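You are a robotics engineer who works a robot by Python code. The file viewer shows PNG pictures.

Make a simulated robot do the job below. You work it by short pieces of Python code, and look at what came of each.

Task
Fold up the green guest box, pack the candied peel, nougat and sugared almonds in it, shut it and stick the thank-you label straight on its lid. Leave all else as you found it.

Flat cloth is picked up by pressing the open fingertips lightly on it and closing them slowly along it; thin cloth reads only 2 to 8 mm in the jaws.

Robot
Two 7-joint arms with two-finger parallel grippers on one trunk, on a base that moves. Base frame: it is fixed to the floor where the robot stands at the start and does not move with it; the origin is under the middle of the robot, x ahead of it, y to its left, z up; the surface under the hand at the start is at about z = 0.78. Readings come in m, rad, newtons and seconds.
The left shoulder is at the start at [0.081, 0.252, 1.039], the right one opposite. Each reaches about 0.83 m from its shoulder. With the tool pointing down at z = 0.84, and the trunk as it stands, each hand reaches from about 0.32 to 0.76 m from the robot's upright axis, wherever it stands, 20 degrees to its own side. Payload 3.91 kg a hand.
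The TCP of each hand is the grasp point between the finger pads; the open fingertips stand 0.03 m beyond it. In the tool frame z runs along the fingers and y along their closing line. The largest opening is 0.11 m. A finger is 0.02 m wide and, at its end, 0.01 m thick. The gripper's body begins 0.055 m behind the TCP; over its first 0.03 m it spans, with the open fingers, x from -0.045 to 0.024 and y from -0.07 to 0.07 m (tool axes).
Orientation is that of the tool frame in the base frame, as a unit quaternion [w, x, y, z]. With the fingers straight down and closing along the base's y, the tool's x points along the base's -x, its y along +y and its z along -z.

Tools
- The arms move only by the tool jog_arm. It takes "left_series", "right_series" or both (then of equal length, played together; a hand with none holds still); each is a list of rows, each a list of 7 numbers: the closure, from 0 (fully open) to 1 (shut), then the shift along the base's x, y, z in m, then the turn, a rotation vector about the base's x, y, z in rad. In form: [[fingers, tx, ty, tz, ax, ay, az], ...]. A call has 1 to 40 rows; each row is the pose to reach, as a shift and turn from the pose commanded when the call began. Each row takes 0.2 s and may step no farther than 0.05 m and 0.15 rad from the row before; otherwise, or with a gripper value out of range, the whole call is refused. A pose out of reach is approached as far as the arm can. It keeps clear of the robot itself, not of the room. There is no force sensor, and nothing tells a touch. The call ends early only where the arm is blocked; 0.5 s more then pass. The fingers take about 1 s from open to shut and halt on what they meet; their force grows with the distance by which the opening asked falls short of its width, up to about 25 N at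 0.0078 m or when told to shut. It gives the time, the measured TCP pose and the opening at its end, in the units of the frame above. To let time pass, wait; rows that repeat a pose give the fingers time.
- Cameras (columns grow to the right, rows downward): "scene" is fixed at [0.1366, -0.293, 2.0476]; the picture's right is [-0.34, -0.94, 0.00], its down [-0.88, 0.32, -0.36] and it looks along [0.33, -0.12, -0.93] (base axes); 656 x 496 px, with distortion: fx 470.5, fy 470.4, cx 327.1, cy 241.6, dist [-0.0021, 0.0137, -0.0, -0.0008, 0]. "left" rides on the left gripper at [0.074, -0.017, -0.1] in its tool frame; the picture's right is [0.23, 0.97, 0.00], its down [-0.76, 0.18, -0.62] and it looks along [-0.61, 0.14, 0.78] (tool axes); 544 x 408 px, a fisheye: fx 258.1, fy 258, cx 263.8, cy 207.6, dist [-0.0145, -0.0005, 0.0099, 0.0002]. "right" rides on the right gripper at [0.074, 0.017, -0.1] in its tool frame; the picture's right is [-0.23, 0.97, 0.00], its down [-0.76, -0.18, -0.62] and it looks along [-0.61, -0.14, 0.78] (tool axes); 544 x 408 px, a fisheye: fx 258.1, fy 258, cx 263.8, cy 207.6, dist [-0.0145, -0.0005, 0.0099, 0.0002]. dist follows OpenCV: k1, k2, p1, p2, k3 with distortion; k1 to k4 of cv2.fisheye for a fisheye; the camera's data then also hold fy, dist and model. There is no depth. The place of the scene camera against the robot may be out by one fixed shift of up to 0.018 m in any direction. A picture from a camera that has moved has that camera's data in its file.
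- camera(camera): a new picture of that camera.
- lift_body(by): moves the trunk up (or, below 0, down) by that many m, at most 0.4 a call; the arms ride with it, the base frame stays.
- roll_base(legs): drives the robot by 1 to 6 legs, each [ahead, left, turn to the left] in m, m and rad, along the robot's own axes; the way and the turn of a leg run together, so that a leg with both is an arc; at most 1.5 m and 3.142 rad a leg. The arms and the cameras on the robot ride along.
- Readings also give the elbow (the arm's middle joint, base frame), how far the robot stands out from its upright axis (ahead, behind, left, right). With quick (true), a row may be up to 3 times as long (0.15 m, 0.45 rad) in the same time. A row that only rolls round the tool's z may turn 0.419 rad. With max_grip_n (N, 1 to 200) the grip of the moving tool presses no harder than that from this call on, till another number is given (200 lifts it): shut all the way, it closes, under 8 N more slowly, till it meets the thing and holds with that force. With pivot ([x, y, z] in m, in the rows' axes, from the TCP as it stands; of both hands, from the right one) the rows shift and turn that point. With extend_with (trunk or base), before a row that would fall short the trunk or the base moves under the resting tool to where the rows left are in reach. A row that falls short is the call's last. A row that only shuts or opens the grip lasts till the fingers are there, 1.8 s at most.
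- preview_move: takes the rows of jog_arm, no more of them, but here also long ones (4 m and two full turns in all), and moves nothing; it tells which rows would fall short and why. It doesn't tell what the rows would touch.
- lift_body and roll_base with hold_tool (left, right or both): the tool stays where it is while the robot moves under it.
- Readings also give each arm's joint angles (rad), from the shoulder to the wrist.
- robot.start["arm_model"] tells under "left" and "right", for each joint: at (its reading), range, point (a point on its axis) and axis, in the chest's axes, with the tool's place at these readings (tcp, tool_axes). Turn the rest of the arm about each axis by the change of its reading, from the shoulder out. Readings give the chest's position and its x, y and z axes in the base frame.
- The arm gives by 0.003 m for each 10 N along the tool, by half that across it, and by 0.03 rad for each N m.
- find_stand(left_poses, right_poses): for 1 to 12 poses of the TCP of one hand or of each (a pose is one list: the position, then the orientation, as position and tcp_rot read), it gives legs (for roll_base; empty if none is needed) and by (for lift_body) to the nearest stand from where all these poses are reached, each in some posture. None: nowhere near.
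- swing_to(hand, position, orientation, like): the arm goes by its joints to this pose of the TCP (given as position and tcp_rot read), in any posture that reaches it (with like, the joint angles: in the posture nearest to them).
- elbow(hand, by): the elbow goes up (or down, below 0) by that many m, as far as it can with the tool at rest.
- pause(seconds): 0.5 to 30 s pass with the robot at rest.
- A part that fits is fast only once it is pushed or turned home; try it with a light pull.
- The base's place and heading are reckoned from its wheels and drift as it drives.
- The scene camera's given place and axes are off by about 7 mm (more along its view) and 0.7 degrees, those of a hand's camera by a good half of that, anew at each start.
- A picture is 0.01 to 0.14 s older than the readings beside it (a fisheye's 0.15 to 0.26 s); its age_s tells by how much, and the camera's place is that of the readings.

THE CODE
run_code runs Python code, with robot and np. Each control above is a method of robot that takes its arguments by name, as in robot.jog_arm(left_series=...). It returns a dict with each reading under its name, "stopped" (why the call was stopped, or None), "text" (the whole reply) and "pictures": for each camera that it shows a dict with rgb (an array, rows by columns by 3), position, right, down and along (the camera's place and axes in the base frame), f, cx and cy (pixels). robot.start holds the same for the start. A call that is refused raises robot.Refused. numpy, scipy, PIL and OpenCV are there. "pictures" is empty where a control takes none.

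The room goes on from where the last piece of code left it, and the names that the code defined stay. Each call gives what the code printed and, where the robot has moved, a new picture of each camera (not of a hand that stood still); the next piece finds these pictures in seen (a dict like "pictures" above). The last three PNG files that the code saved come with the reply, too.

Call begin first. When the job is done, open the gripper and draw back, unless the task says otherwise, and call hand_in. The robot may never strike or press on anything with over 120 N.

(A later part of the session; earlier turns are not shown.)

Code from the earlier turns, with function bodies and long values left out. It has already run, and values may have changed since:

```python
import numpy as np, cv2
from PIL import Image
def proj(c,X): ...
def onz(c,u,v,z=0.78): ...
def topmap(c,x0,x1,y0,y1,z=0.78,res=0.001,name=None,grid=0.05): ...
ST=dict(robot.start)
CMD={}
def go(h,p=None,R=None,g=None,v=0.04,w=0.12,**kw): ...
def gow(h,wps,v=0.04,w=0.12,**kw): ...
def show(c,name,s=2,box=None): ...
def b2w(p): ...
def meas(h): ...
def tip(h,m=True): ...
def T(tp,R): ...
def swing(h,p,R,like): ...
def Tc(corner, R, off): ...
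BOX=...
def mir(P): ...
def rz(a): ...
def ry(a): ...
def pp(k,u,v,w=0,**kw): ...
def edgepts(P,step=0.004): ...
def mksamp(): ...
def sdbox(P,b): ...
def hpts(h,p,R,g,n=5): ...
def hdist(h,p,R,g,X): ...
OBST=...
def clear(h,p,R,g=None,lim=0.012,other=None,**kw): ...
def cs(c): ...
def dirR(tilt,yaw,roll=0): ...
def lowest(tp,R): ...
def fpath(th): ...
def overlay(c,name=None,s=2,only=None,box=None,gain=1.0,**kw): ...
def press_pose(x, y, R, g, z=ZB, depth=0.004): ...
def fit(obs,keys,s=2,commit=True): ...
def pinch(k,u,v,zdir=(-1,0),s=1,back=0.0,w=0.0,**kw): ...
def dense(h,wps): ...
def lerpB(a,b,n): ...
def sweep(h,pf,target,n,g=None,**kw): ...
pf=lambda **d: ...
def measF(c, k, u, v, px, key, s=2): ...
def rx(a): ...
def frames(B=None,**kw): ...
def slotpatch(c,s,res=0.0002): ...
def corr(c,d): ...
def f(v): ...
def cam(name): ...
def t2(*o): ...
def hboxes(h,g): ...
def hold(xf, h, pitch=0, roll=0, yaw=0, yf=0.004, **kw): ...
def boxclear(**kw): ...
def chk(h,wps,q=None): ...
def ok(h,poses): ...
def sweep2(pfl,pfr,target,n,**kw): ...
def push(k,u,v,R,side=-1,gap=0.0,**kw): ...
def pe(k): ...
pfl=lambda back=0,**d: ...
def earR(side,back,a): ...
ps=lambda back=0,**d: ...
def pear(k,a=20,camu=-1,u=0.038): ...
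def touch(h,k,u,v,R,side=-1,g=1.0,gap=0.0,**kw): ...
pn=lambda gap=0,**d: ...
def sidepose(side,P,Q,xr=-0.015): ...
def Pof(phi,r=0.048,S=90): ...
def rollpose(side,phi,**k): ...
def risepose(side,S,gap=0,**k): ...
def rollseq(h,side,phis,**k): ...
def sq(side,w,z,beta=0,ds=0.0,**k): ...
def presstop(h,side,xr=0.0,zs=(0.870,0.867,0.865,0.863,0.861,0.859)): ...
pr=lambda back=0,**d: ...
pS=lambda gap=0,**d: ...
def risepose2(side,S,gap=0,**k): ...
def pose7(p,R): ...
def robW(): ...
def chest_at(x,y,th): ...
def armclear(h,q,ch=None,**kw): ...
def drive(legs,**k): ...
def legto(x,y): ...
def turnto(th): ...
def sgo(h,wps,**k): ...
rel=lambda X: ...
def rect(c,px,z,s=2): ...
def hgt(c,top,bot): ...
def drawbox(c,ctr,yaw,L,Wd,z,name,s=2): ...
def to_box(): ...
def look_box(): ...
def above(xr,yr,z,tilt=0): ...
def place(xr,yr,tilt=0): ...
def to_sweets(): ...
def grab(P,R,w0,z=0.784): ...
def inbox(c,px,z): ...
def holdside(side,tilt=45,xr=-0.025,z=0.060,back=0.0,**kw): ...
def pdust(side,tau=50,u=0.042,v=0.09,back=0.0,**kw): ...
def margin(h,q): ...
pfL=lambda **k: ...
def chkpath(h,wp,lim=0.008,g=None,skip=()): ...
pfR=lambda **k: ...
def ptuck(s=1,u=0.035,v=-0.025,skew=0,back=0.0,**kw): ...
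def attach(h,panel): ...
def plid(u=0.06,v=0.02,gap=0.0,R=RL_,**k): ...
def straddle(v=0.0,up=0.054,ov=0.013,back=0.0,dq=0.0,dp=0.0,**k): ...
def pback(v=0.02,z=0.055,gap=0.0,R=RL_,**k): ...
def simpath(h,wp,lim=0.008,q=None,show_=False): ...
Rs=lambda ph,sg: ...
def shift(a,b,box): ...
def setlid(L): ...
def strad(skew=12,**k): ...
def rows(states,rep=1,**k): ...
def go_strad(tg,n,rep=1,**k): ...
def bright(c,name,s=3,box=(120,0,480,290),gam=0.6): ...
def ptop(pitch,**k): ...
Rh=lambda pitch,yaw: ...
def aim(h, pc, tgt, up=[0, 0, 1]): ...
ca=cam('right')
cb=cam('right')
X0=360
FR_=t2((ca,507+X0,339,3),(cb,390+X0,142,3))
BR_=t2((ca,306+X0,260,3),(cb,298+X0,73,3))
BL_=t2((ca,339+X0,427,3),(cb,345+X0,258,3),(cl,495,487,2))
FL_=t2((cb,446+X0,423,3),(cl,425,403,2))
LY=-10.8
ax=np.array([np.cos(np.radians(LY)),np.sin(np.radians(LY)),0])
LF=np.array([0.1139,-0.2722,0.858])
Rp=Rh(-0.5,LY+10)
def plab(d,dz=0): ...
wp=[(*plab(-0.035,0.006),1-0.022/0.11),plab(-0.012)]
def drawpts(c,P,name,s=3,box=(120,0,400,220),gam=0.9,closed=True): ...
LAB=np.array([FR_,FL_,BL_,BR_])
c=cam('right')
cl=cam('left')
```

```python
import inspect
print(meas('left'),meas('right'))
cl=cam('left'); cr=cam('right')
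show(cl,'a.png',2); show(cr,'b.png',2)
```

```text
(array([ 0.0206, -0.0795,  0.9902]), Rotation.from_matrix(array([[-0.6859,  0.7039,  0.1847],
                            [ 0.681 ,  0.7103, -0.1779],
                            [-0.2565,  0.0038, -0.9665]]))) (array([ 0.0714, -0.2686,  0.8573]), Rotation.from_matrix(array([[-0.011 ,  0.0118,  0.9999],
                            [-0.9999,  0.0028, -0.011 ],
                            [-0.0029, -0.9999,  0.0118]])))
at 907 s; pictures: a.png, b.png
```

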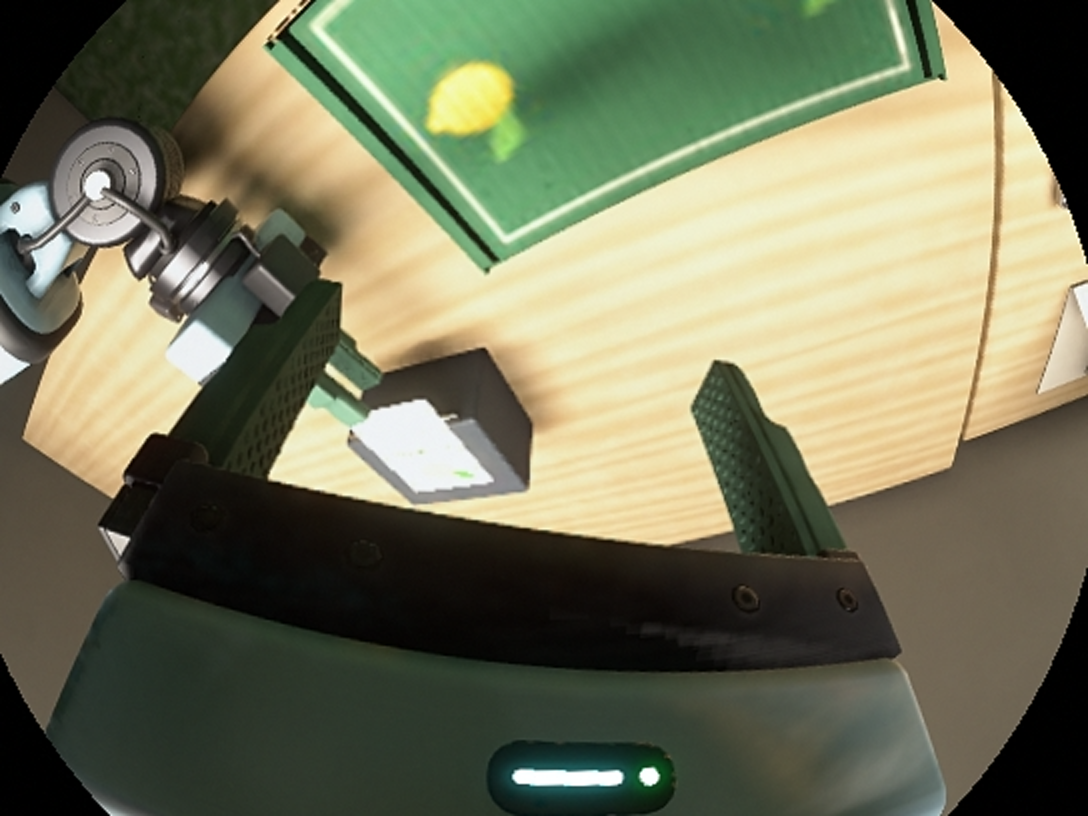

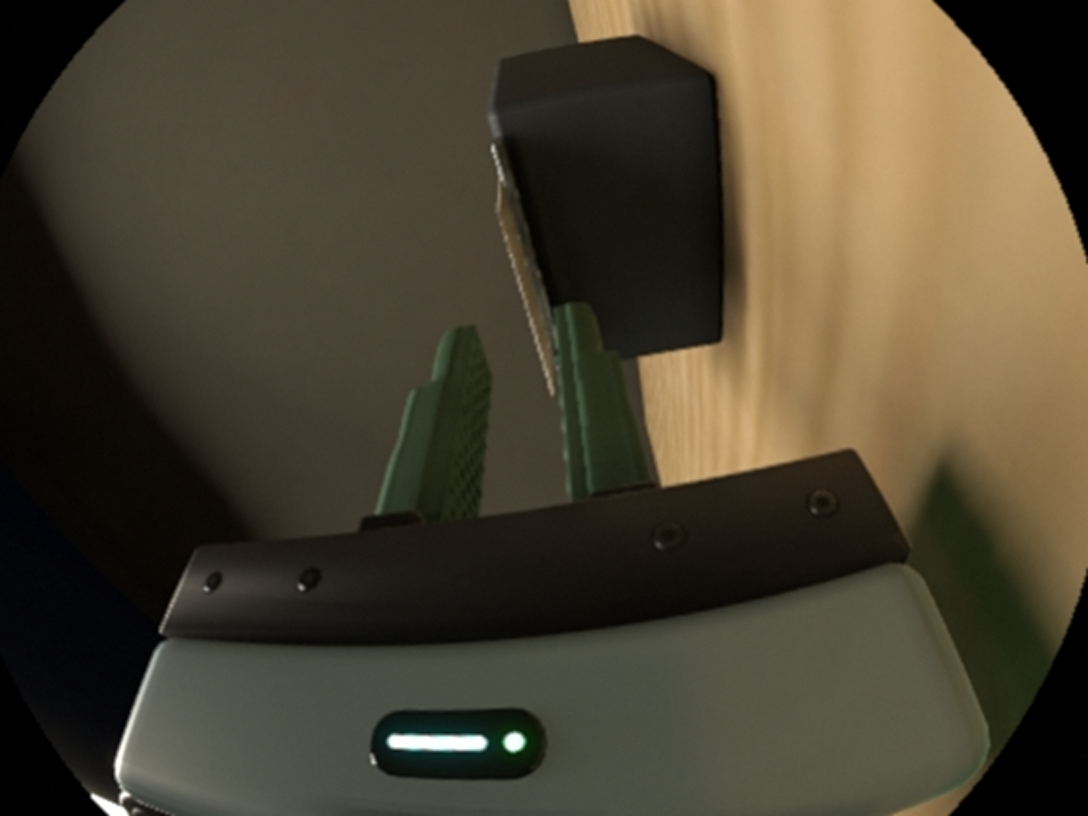

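```python
p,R=plab(0.006,-0.002)
go('right',p,R,v=0.02)
cr=cam('right'); cl=cam('left')
print(meas('right')[0],tip('right'))
drawpts(cr,[[np.r_[FR_[:2],0.856],np.r_[FL_[:2],0.856],np.r_[BL_[:2],0.856],np.r_[BR_[:2],0.856]]],'b.png',s=4,box=(170,0,400,260))
bright(cl,'a.png',s=5,box=(120,140,300,280),gam=1.5)
```

```text
right at [ 0.0896 -0.2737  0.8554] err mm [-0.2 -0.8 -0.3] ang [ 0.003 -0.002  0.002] open 0.0223
[ 0.0896 -0.2737  0.8554] [ 0.1196 -0.2741  0.8557]
at 908 s; pictures: scene, right, b.png, a.png
```

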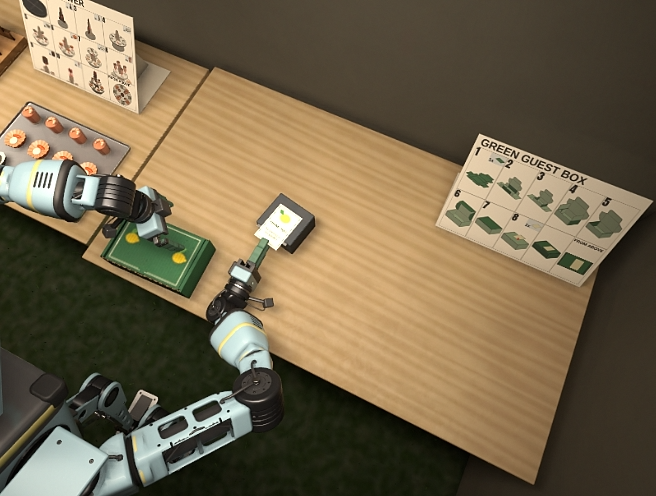

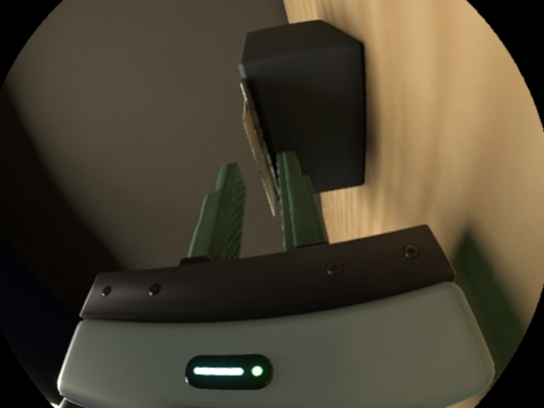

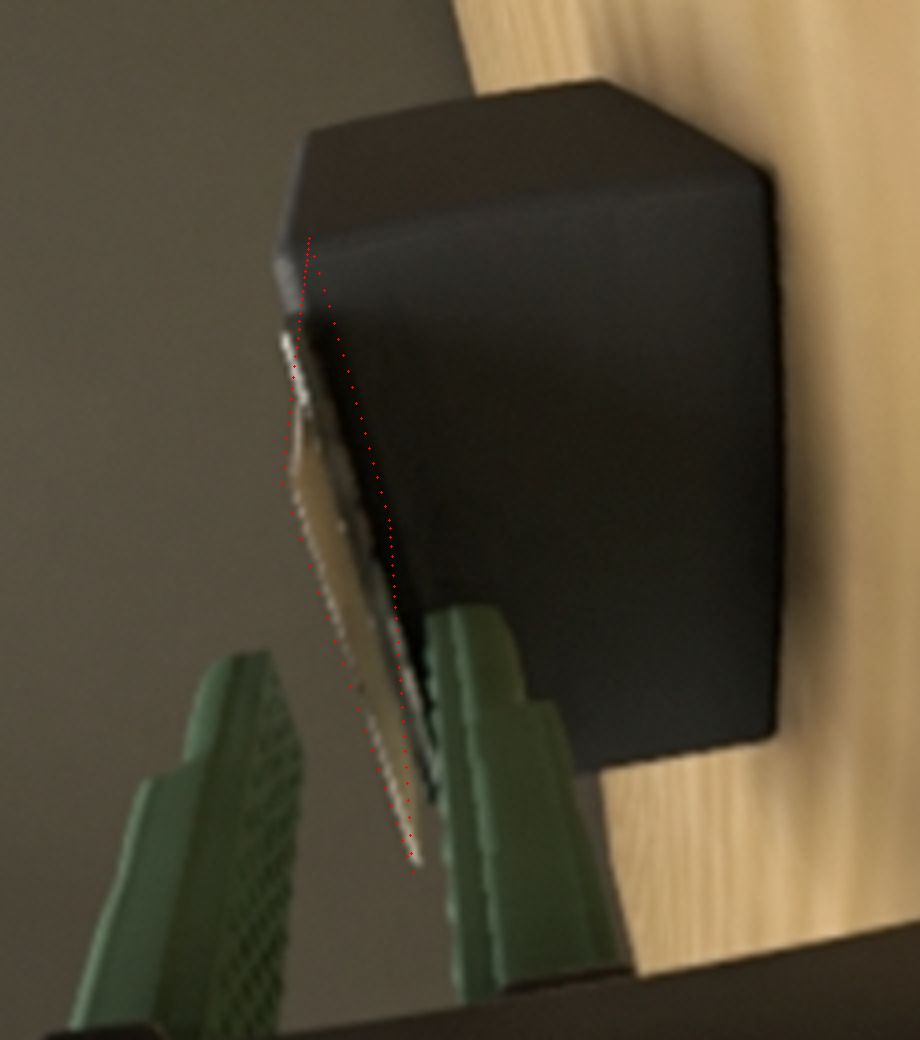

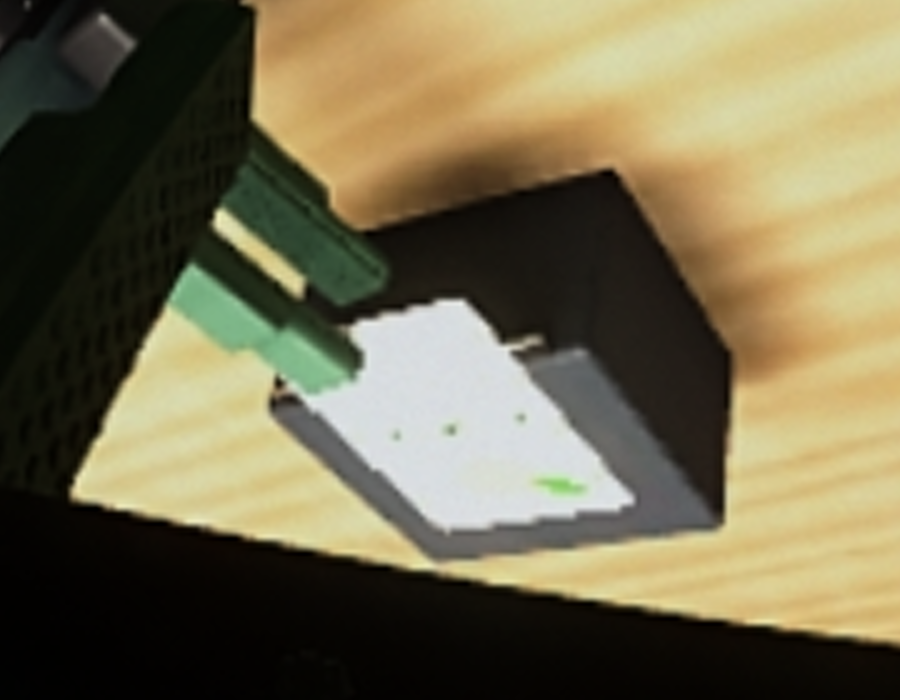

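```python
p,R=plab(0.017,-0.0025)
go('right',p,R,v=0.015)
cr=cam('right')
bright(cr,'b.png',s=4,box=(170,0,400,260),gam=0.8)
go('right',g=0.9); go('right',g=1.0)
robot.pause(seconds=0.6)
cr2=cam('right'); cl=cam('left')
print(meas('right')[0],tip('right'))
bright(cr2,'c.png',s=4,box=(170,0,400,260),gam=0.8)
bright(cl,'a.png',s=5,box=(120,140,300,280),gam=1.5)
```

```text
right at [ 0.1008 -0.2765  0.8554] err mm [ 0.2 -1.5  0.2] ang [ 0.003 -0.002  0.002] open 0.0223
right at [ 0.1007 -0.2765  0.8554] err mm [ 0.1 -1.6  0.2] ang [ 0.003 -0.002  0.002] open 0.011
right at [ 0.1007 -0.2764  0.8555] err mm [ 0.1 -1.4  0.3] ang [ 0.002 -0.003  0.004] open 0.0
[ 0.1007 -0.2764  0.8555] [ 0.1307 -0.2767  0.8558]
at 910 s; pictures: scene, right, b.png, c.png, a.png
```

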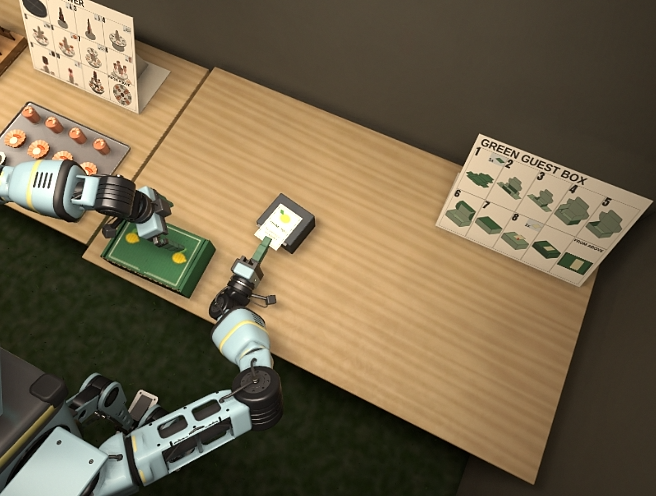

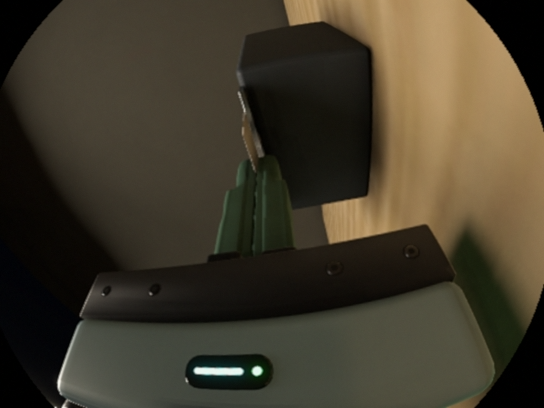

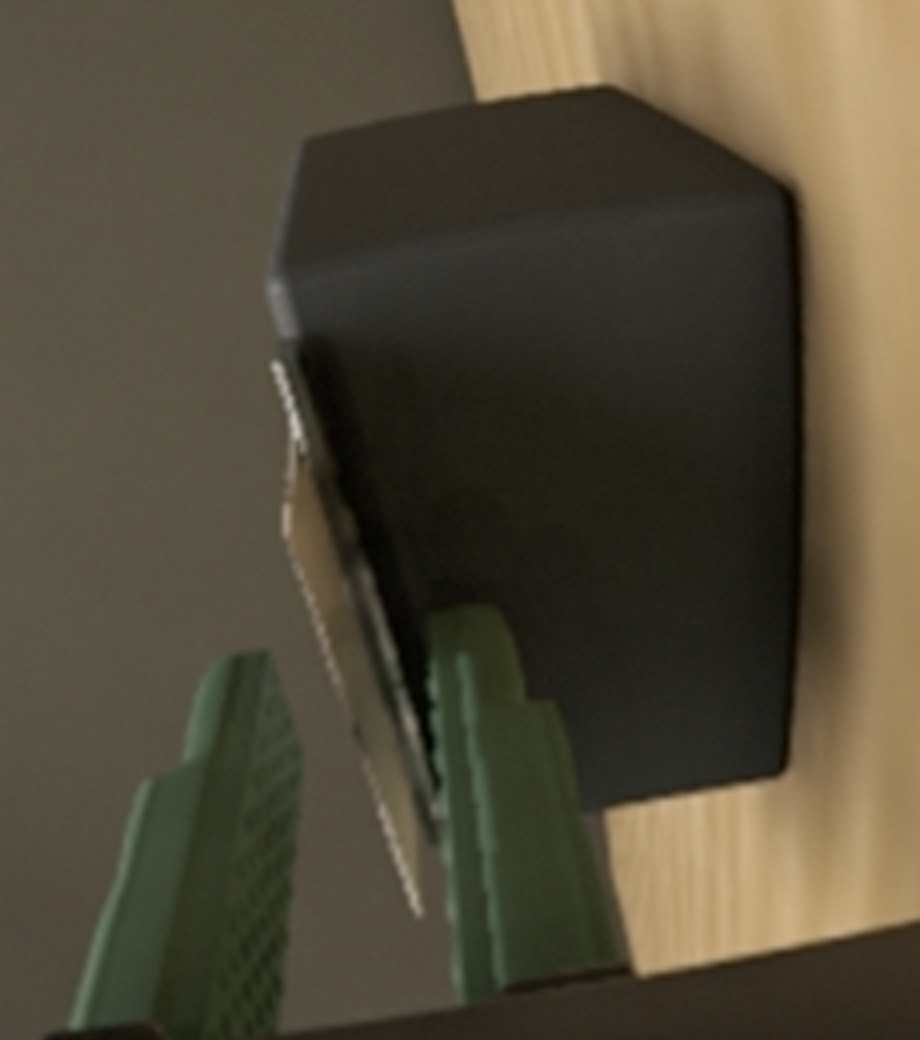

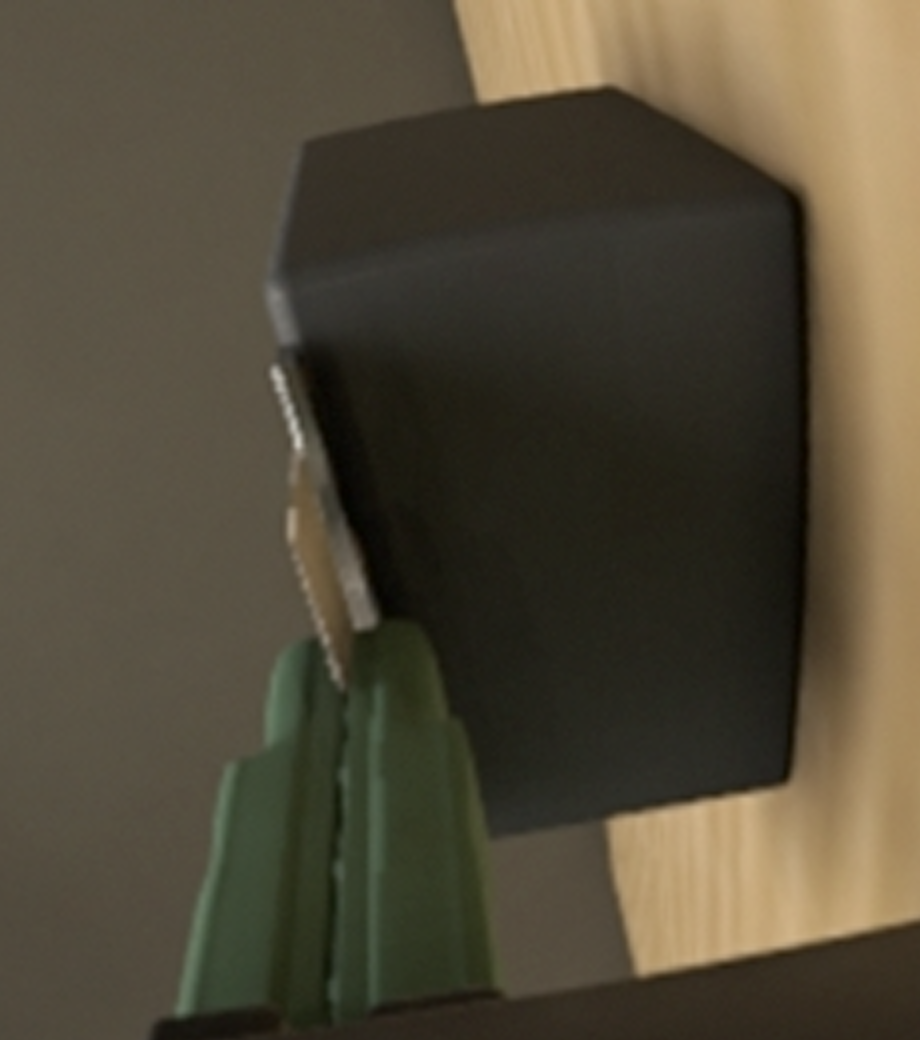

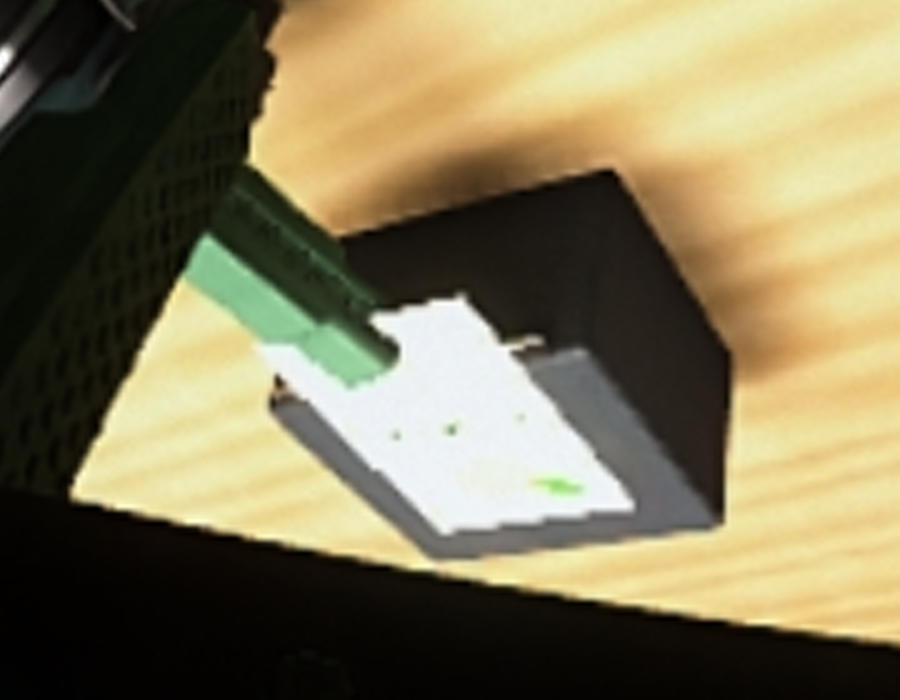

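```python
P_grip=meas('right')
p,R=plab(0.007,0.0015)
go('right',p,R,v=0.008)
cr2=cam('right'); cl=cam('left')
print(meas('right')[0],tip('right'))
bright(cr2,'c.png',s=4,box=(170,0,400,260),gam=0.8)
bright(cl,'a.png',s=5,box=(120,140,300,280),gam=1.5)
```

```text
right at [ 0.0891 -0.2735  0.8594] err mm [-1.6 -0.4  0.2] ang [ 0.004 -0.     0.003] open 0.0
[ 0.0891 -0.2735  0.8594] [ 0.1191 -0.2738  0.8597]
at 911 s; pictures: scene, right, c.png, a.png
```

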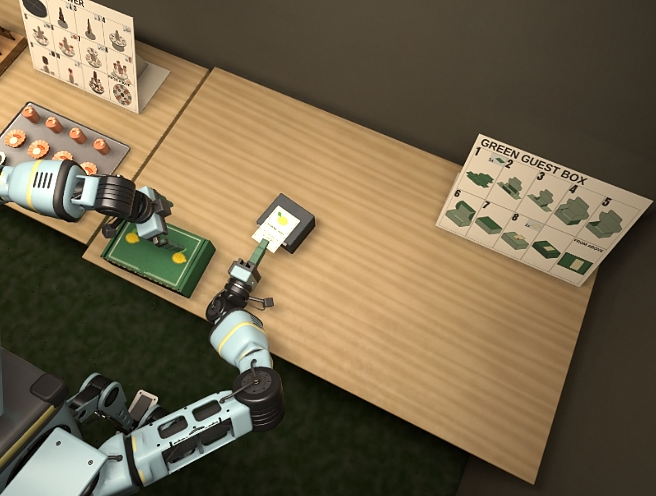

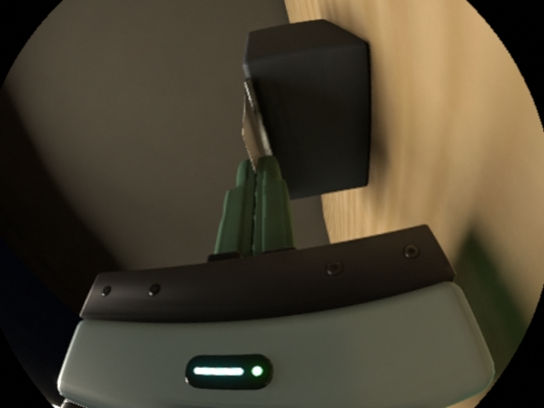

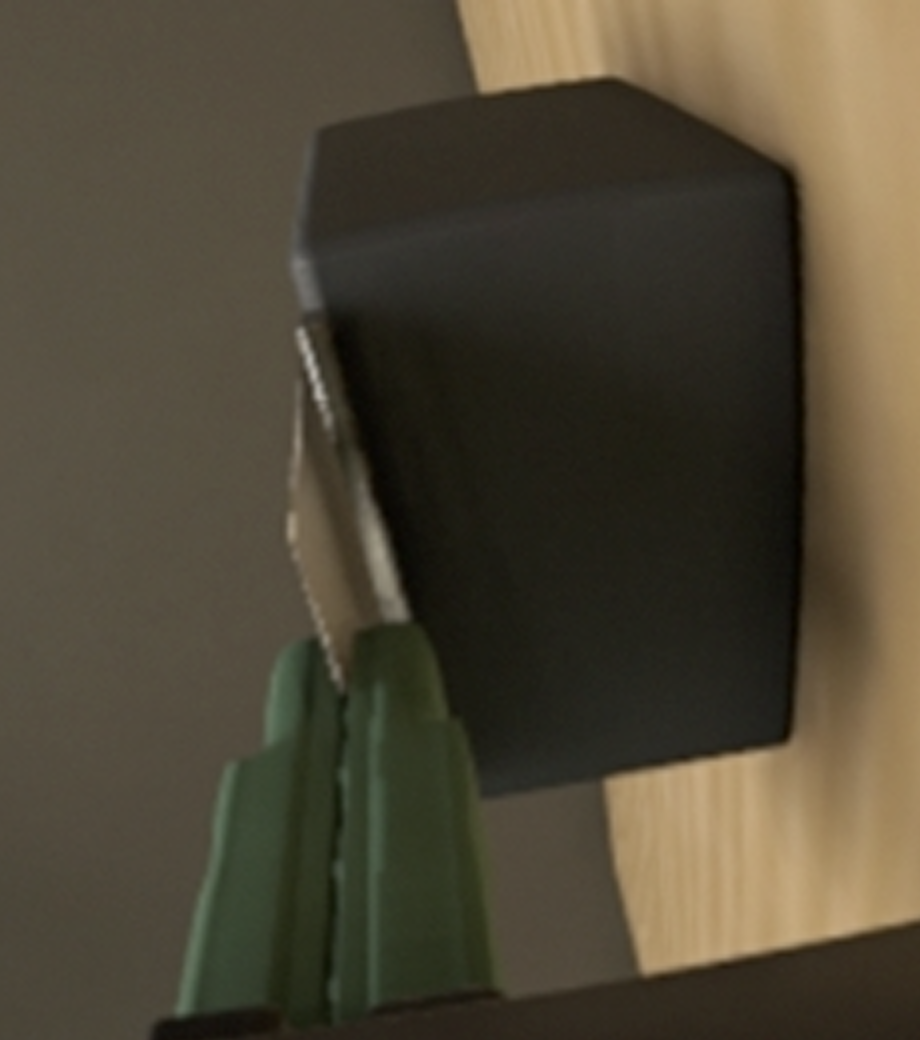

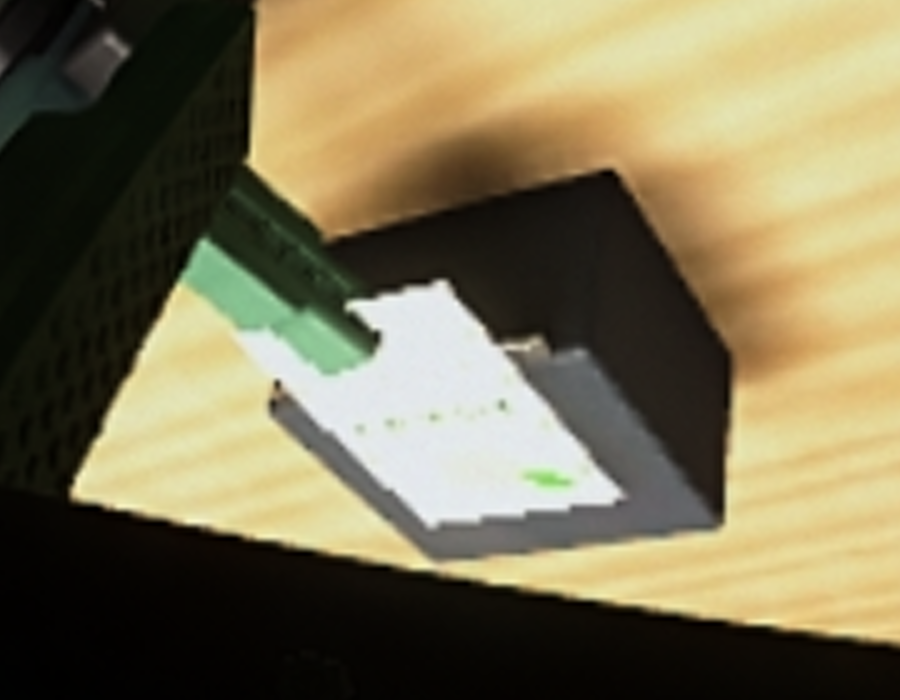

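```python
p,R=plab(-0.02,0.02)
go('right',p,R,v=0.015)
p,R=plab(-0.05,0.05)
go('right',p,R,v=0.025)
cr2=cam('right'); cl=cam('left')
print(meas('right')[0],tip('right'))
bright(cr2,'c.png',s=4,box=(170,0,400,260),gam=0.8)
bright(cl,'a.png',s=4,box=(60,100,300,300),gam=1.5)
```

```text
right at [ 0.0629 -0.2693  0.8778] err mm [-1.4 -1.2  0.1] ang [ 0.004 -0.     0.003] open 0.0
right at [ 0.0339 -0.2625  0.908 ] err mm [-0.8 -0.1  0.3] ang [ 0.005 -0.001  0.004] open 0.0
[ 0.0339 -0.2625  0.908 ] [ 0.0639 -0.2628  0.9083]
at 913 s; pictures: scene, right, c.png, a.png
```

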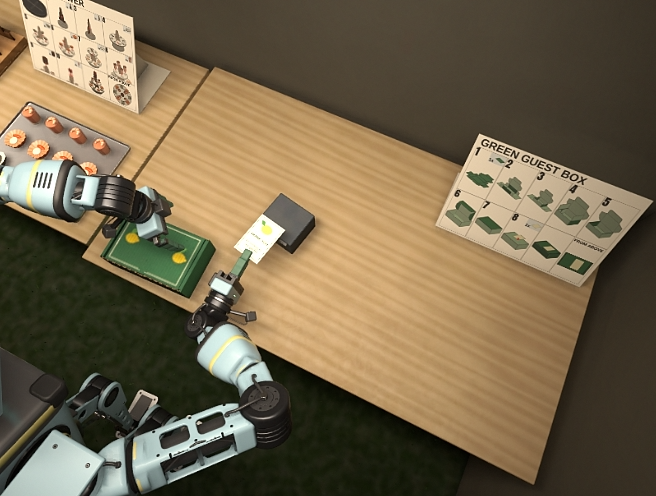

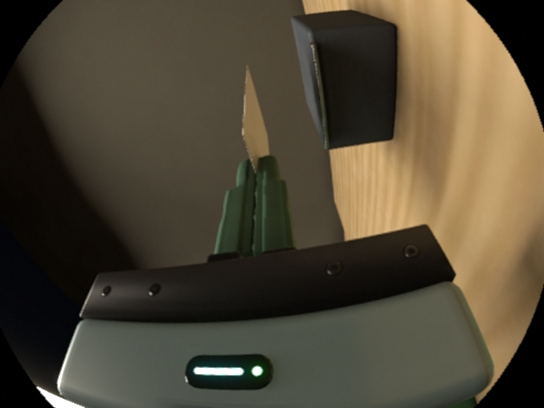

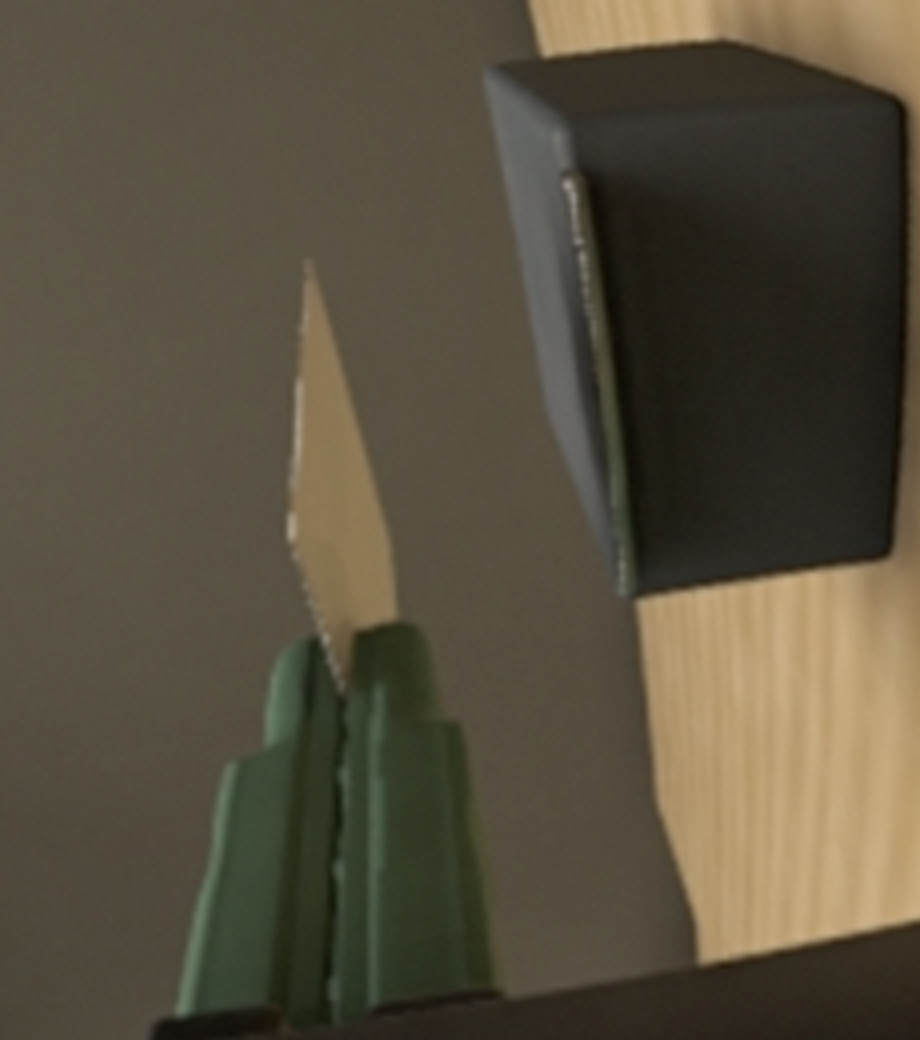

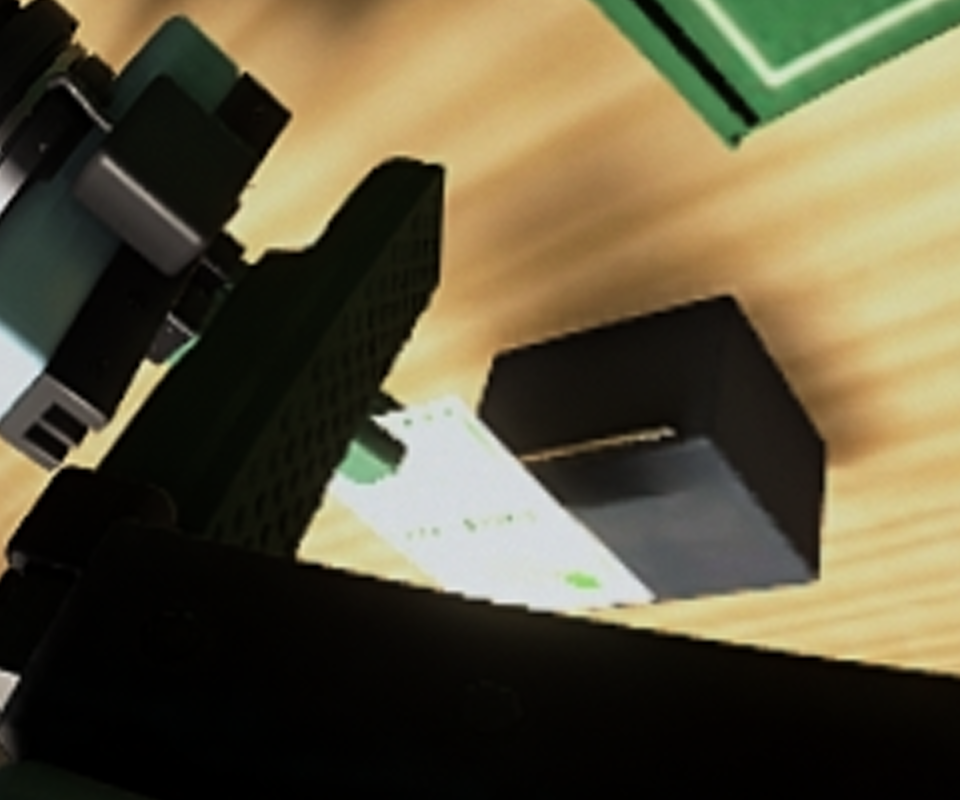

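```python
pg,Rg=P_grip
LC=np.array([np.r_[c[:2],0.8555] for c in (FR_,FL_,BL_,BR_)])
LT=Rg.inv().apply(LC-pg); print(LT.round(4))
def labW(LT_=None,m=True):
    p,R=meas('right') if m else CMD['right']; return p+R.apply(LT if LT_ is None else LT_)
drawpts(cr2,[labW()],'c.png',s=5,box=(200,40,320,220))
print(BOX); print(OBST)
sgo('left',[((-0.01,-0.015,0.985),dirR(0,-5))],v=0.04)
cl=cam('left')
overlay(cl,'a.png',2)
topmap(cl,-0.16,0.12,-0.2,0.18,z=0.859,res=0.0004,name='b.png')
```

```text
[[ 0.0334  0.      0.0065]
 [-0.0421  0.0003  0.0198]
 [-0.0217  0.0015  0.1321]
 [ 0.0537  0.0013  0.1185]]
{'x': -0.029, 'y': -0.0127, 'yaw': 1.2, 'z': np.float64(0.7814), 'F': 90, 'K': 92, 'FL': 90, 'FR': 90, 'KL': 90, 'KR': 90, 'SL': 90, 'SR': 90, 'RL': 90, 'RR': 90, 'IL': 90, 'IR': 90, 'lid': 90, 'DL': 91.9058120031182, 'DR': 91, 'tuck': 88, 'pitch': 0, 'roll': 0}
{'table': array([[-0.133,  0.62 ],
       [-1.2  ,  0.205],
       [ 0.75 ,  0.78 ]]), 'disp': array([[ 0.095,  0.265],
       [-0.35 , -0.2  ],
       [ 0.78 ,  0.857]]), 'tray': array([[-0.06,  0.24],
       [ 0.29,  0.7 ],
       [ 0.74,  0.8 ]])}
left at [-0.0101 -0.0153  0.9857] err mm [-0.1 -0.3  0.7] ang [0.006 0.    0.002] open 0.1096
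at 915 s; pictures: scene, left, c.png, a.png, b.png
```

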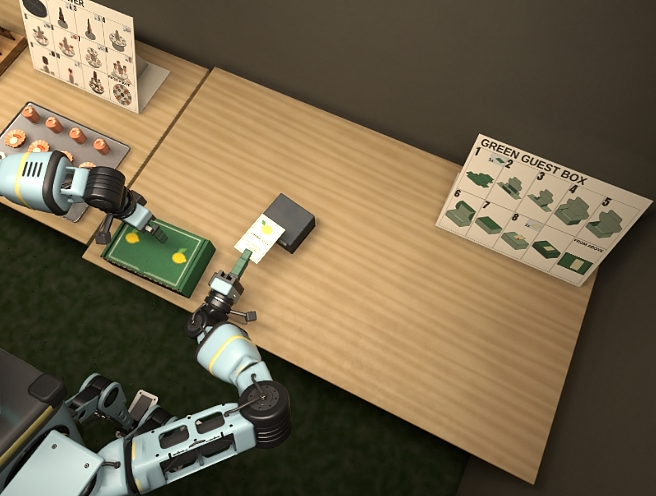

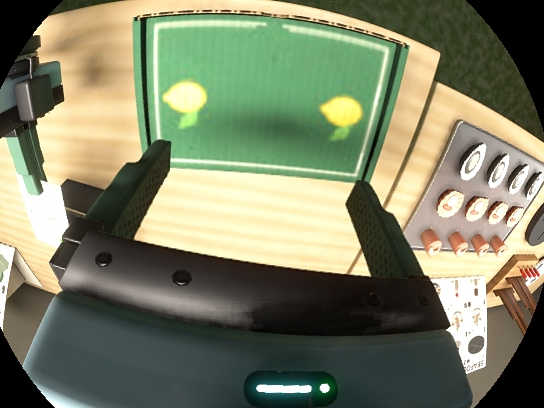

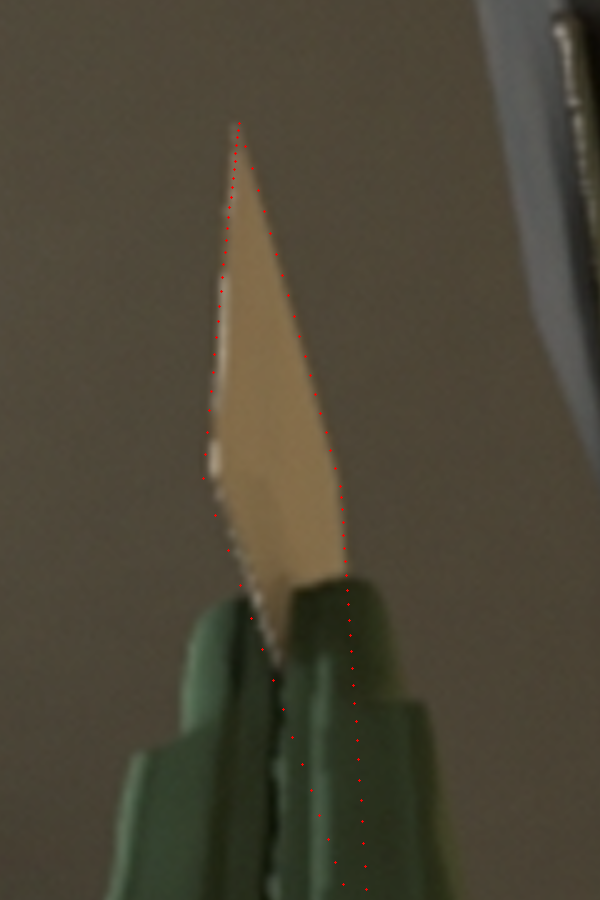

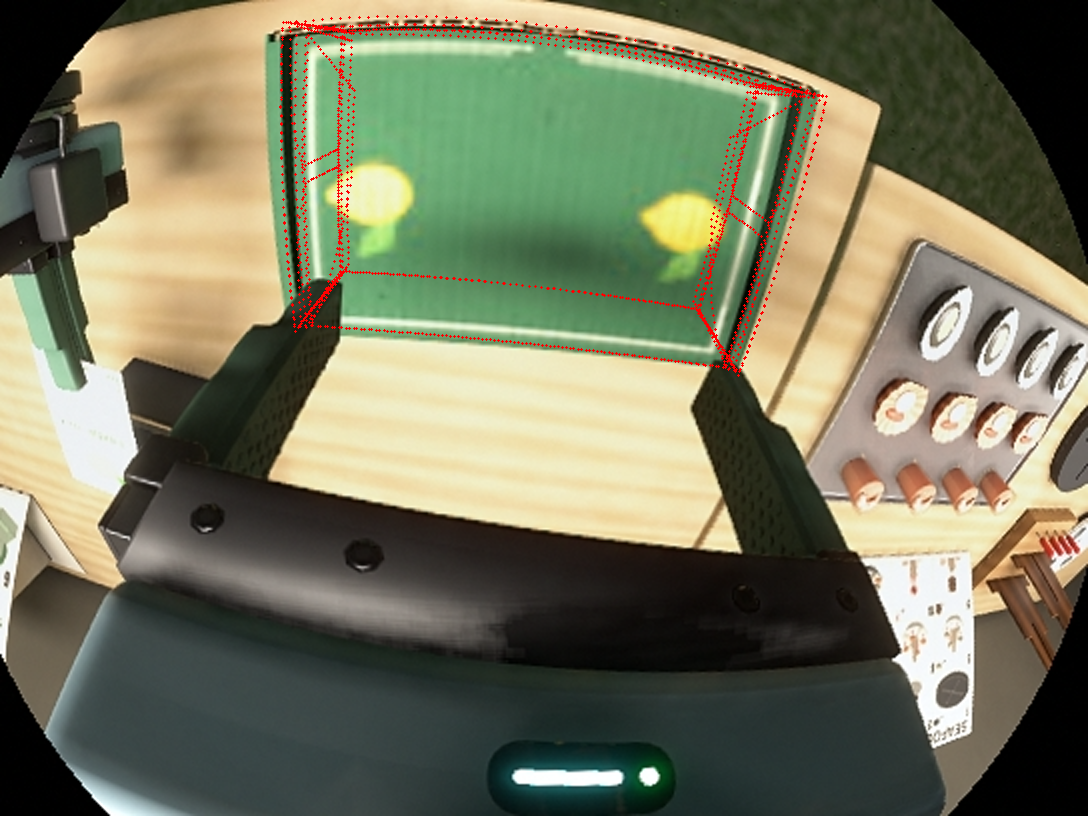

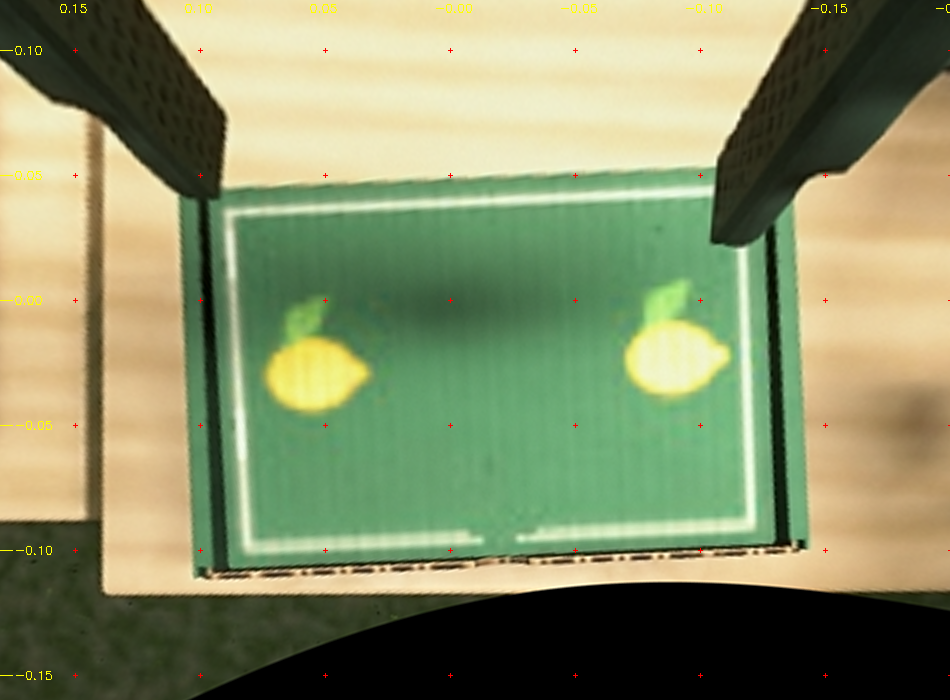

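```python
import os,glob,time
fs=sorted(glob.glob('*.png'),key=os.path.getmtime); print([(f,int(time.time()-os.path.getmtime(f))) for f in fs])
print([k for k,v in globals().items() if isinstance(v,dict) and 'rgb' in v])
```

```text
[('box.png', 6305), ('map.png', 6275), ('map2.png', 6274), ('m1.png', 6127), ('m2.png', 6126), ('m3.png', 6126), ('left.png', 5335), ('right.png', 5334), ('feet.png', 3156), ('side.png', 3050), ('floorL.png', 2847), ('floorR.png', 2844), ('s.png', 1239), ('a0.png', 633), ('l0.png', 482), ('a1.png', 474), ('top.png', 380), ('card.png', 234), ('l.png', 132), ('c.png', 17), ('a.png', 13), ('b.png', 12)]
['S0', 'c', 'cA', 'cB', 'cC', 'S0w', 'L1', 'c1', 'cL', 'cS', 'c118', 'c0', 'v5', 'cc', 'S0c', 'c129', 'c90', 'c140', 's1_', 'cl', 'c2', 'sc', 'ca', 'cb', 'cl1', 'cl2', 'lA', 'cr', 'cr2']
at 915 s; pictures: none, as the robot has not moved
```

View card.png

```text
The path card.png is not an absolute path, it should start with `/`. Maybe you meant /card.png?
```

```python
print(os.getcwd())
im=Image.open('card.png'); print(im.size); im.save('a.png')
im=Image.open('l.png'); print(im.size); im.save('b.png')
```

```text
/workdir/runs/start0
(1101, 634)
(880, 720)
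at 915 s; pictures: a.png, b.png
```

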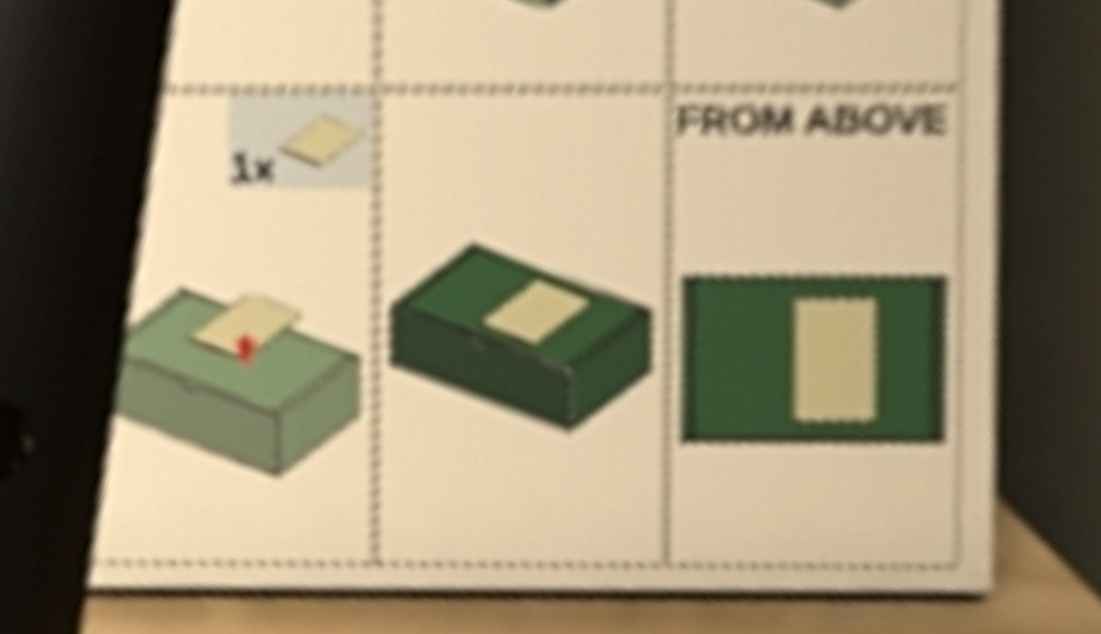

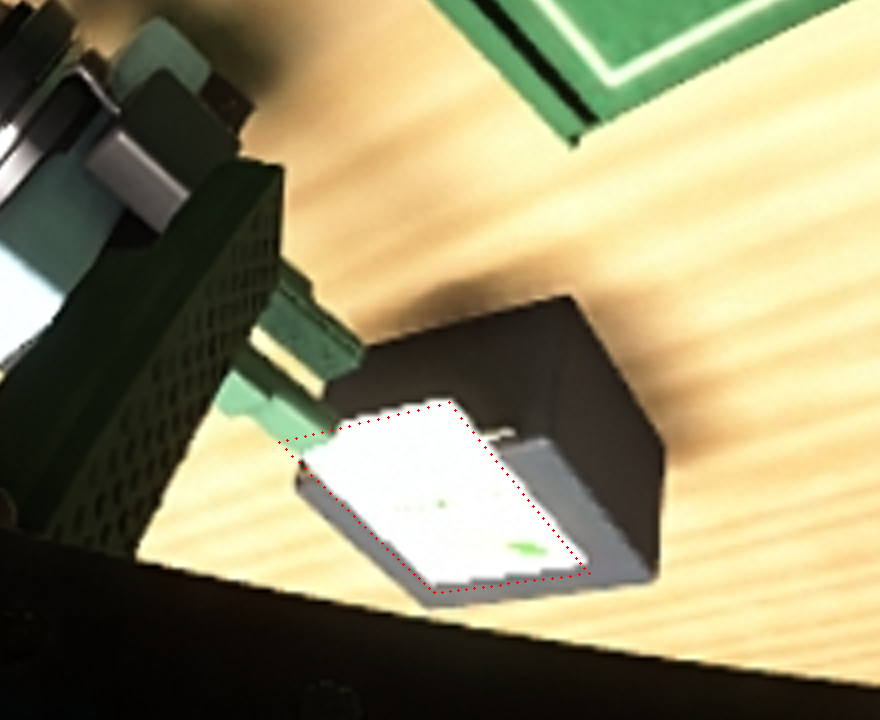

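```python
def lidz(xr): return 0.862-0.007*(0.076-xr)/0.15
def lidmap(c,cx,cy,yaw,res=0.0004,X=(-0.1,0.1),Y=(-0.14,0.14),zf=lidz):
    xs=np.arange(X[1],X[0],-res); ys=np.arange(Y[1],Y[0],-res); A,B=np.meshgrid(xs,ys,indexing='ij')
    cs,sn=np.cos(np.radians(yaw)),np.sin(np.radians(yaw))
    P=np.stack([cx+cs*A-sn*B,cy+sn*A+cs*B,zf(A)],-1); uv=proj(c,P).astype(np.float32)
    return cv2.remap(c['rgb'],uv[...,0],uv[...,1],cv2.INTER_CUBIC),xs,ys
def fitframe(c,cx,cy,yaw,verbose=True,fb=(-0.085,0.085),sides=(-0.055,0.035)):
    o,xs,ys=lidmap(c,cx,cy,yaw); r=o[...,0].astype(float); out={}
    def ridge(v,coord):
        v=cv2.GaussianBlur(v[None,:],(0,0),1.5)[0]; w=np.clip(v-(v.max()+np.median(v))/2,0,None); return (w*coord).sum()/max(w.sum(),1e-6),v.max()-np.median(v)
    for nm,x0 in (('back',0.066),('front',-0.066)):
        m=np.abs(xs-x0)<0.0062; P=[]
        for j in np.where((ys>fb[0])&(ys<fb[1])&(np.abs(ys)>(0.02 if nm=='front' else -1)))[0][::5]:
            x,a=ridge(r[m,j],xs[m]); 
            if a>25: P.append((ys[j],x))
        P=np.array(P)
        if len(P)>8:
            k=np.polyfit(P[:,0],P[:,1],1); out[nm]=(k[1],-np.degrees(k[0]),np.std(np.polyval(k,P[:,0])-P[:,1]),len(P))
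    for nm,y0 in (('left',0.102),('right',-0.102)):
        m=np.abs(ys-y0)<0.006; P=[]
        for i in np.where((xs>sides[0])&(xs<sides[1]))[0][::5]:
            y,a=ridge(r[i,m],ys[m])
            if a>25: P.append((xs[i],y))
        P=np.array(P)
        if len(P)>8:
            k=np.polyfit(P[:,0],P[:,1],1); out[nm]=(k[1],np.degrees(k[0]),np.std(np.polyval(k,P[:,0])-P[:,1]),len(P))
    if verbose:
        for k,v in out.items(): print(k,np.round(v,4))
    return out,o
out,o=fitframe(cl,-0.027,-0.0168,2.6)
for x in (-0.078,0,0.078): cv2.line(o,(0,int((0.1-x)/0.0004)),(700,int((0.1-x)/0.0004)),(255,0,0),1)
for y in (-0.1214,0,0.1214): cv2.line(o,(int((0.14-y)/0.0004),0),(int((0.14-y)/0.0004),500),(255,0,0),1)
Image.fromarray(cv2.resize(o,None,fx=1.5,fy=1.5)).save('a.png')
```

```text
back [ 0.0656 -0.0704  0.     85.    ]
front [-0.0678  0.0539  0.0001 65.    ]
left [ 0.1022 -0.6664  0.     45.    ]
right [-0.1017  0.4083  0.     45.    ]
at 915 s; pictures: a.png
```

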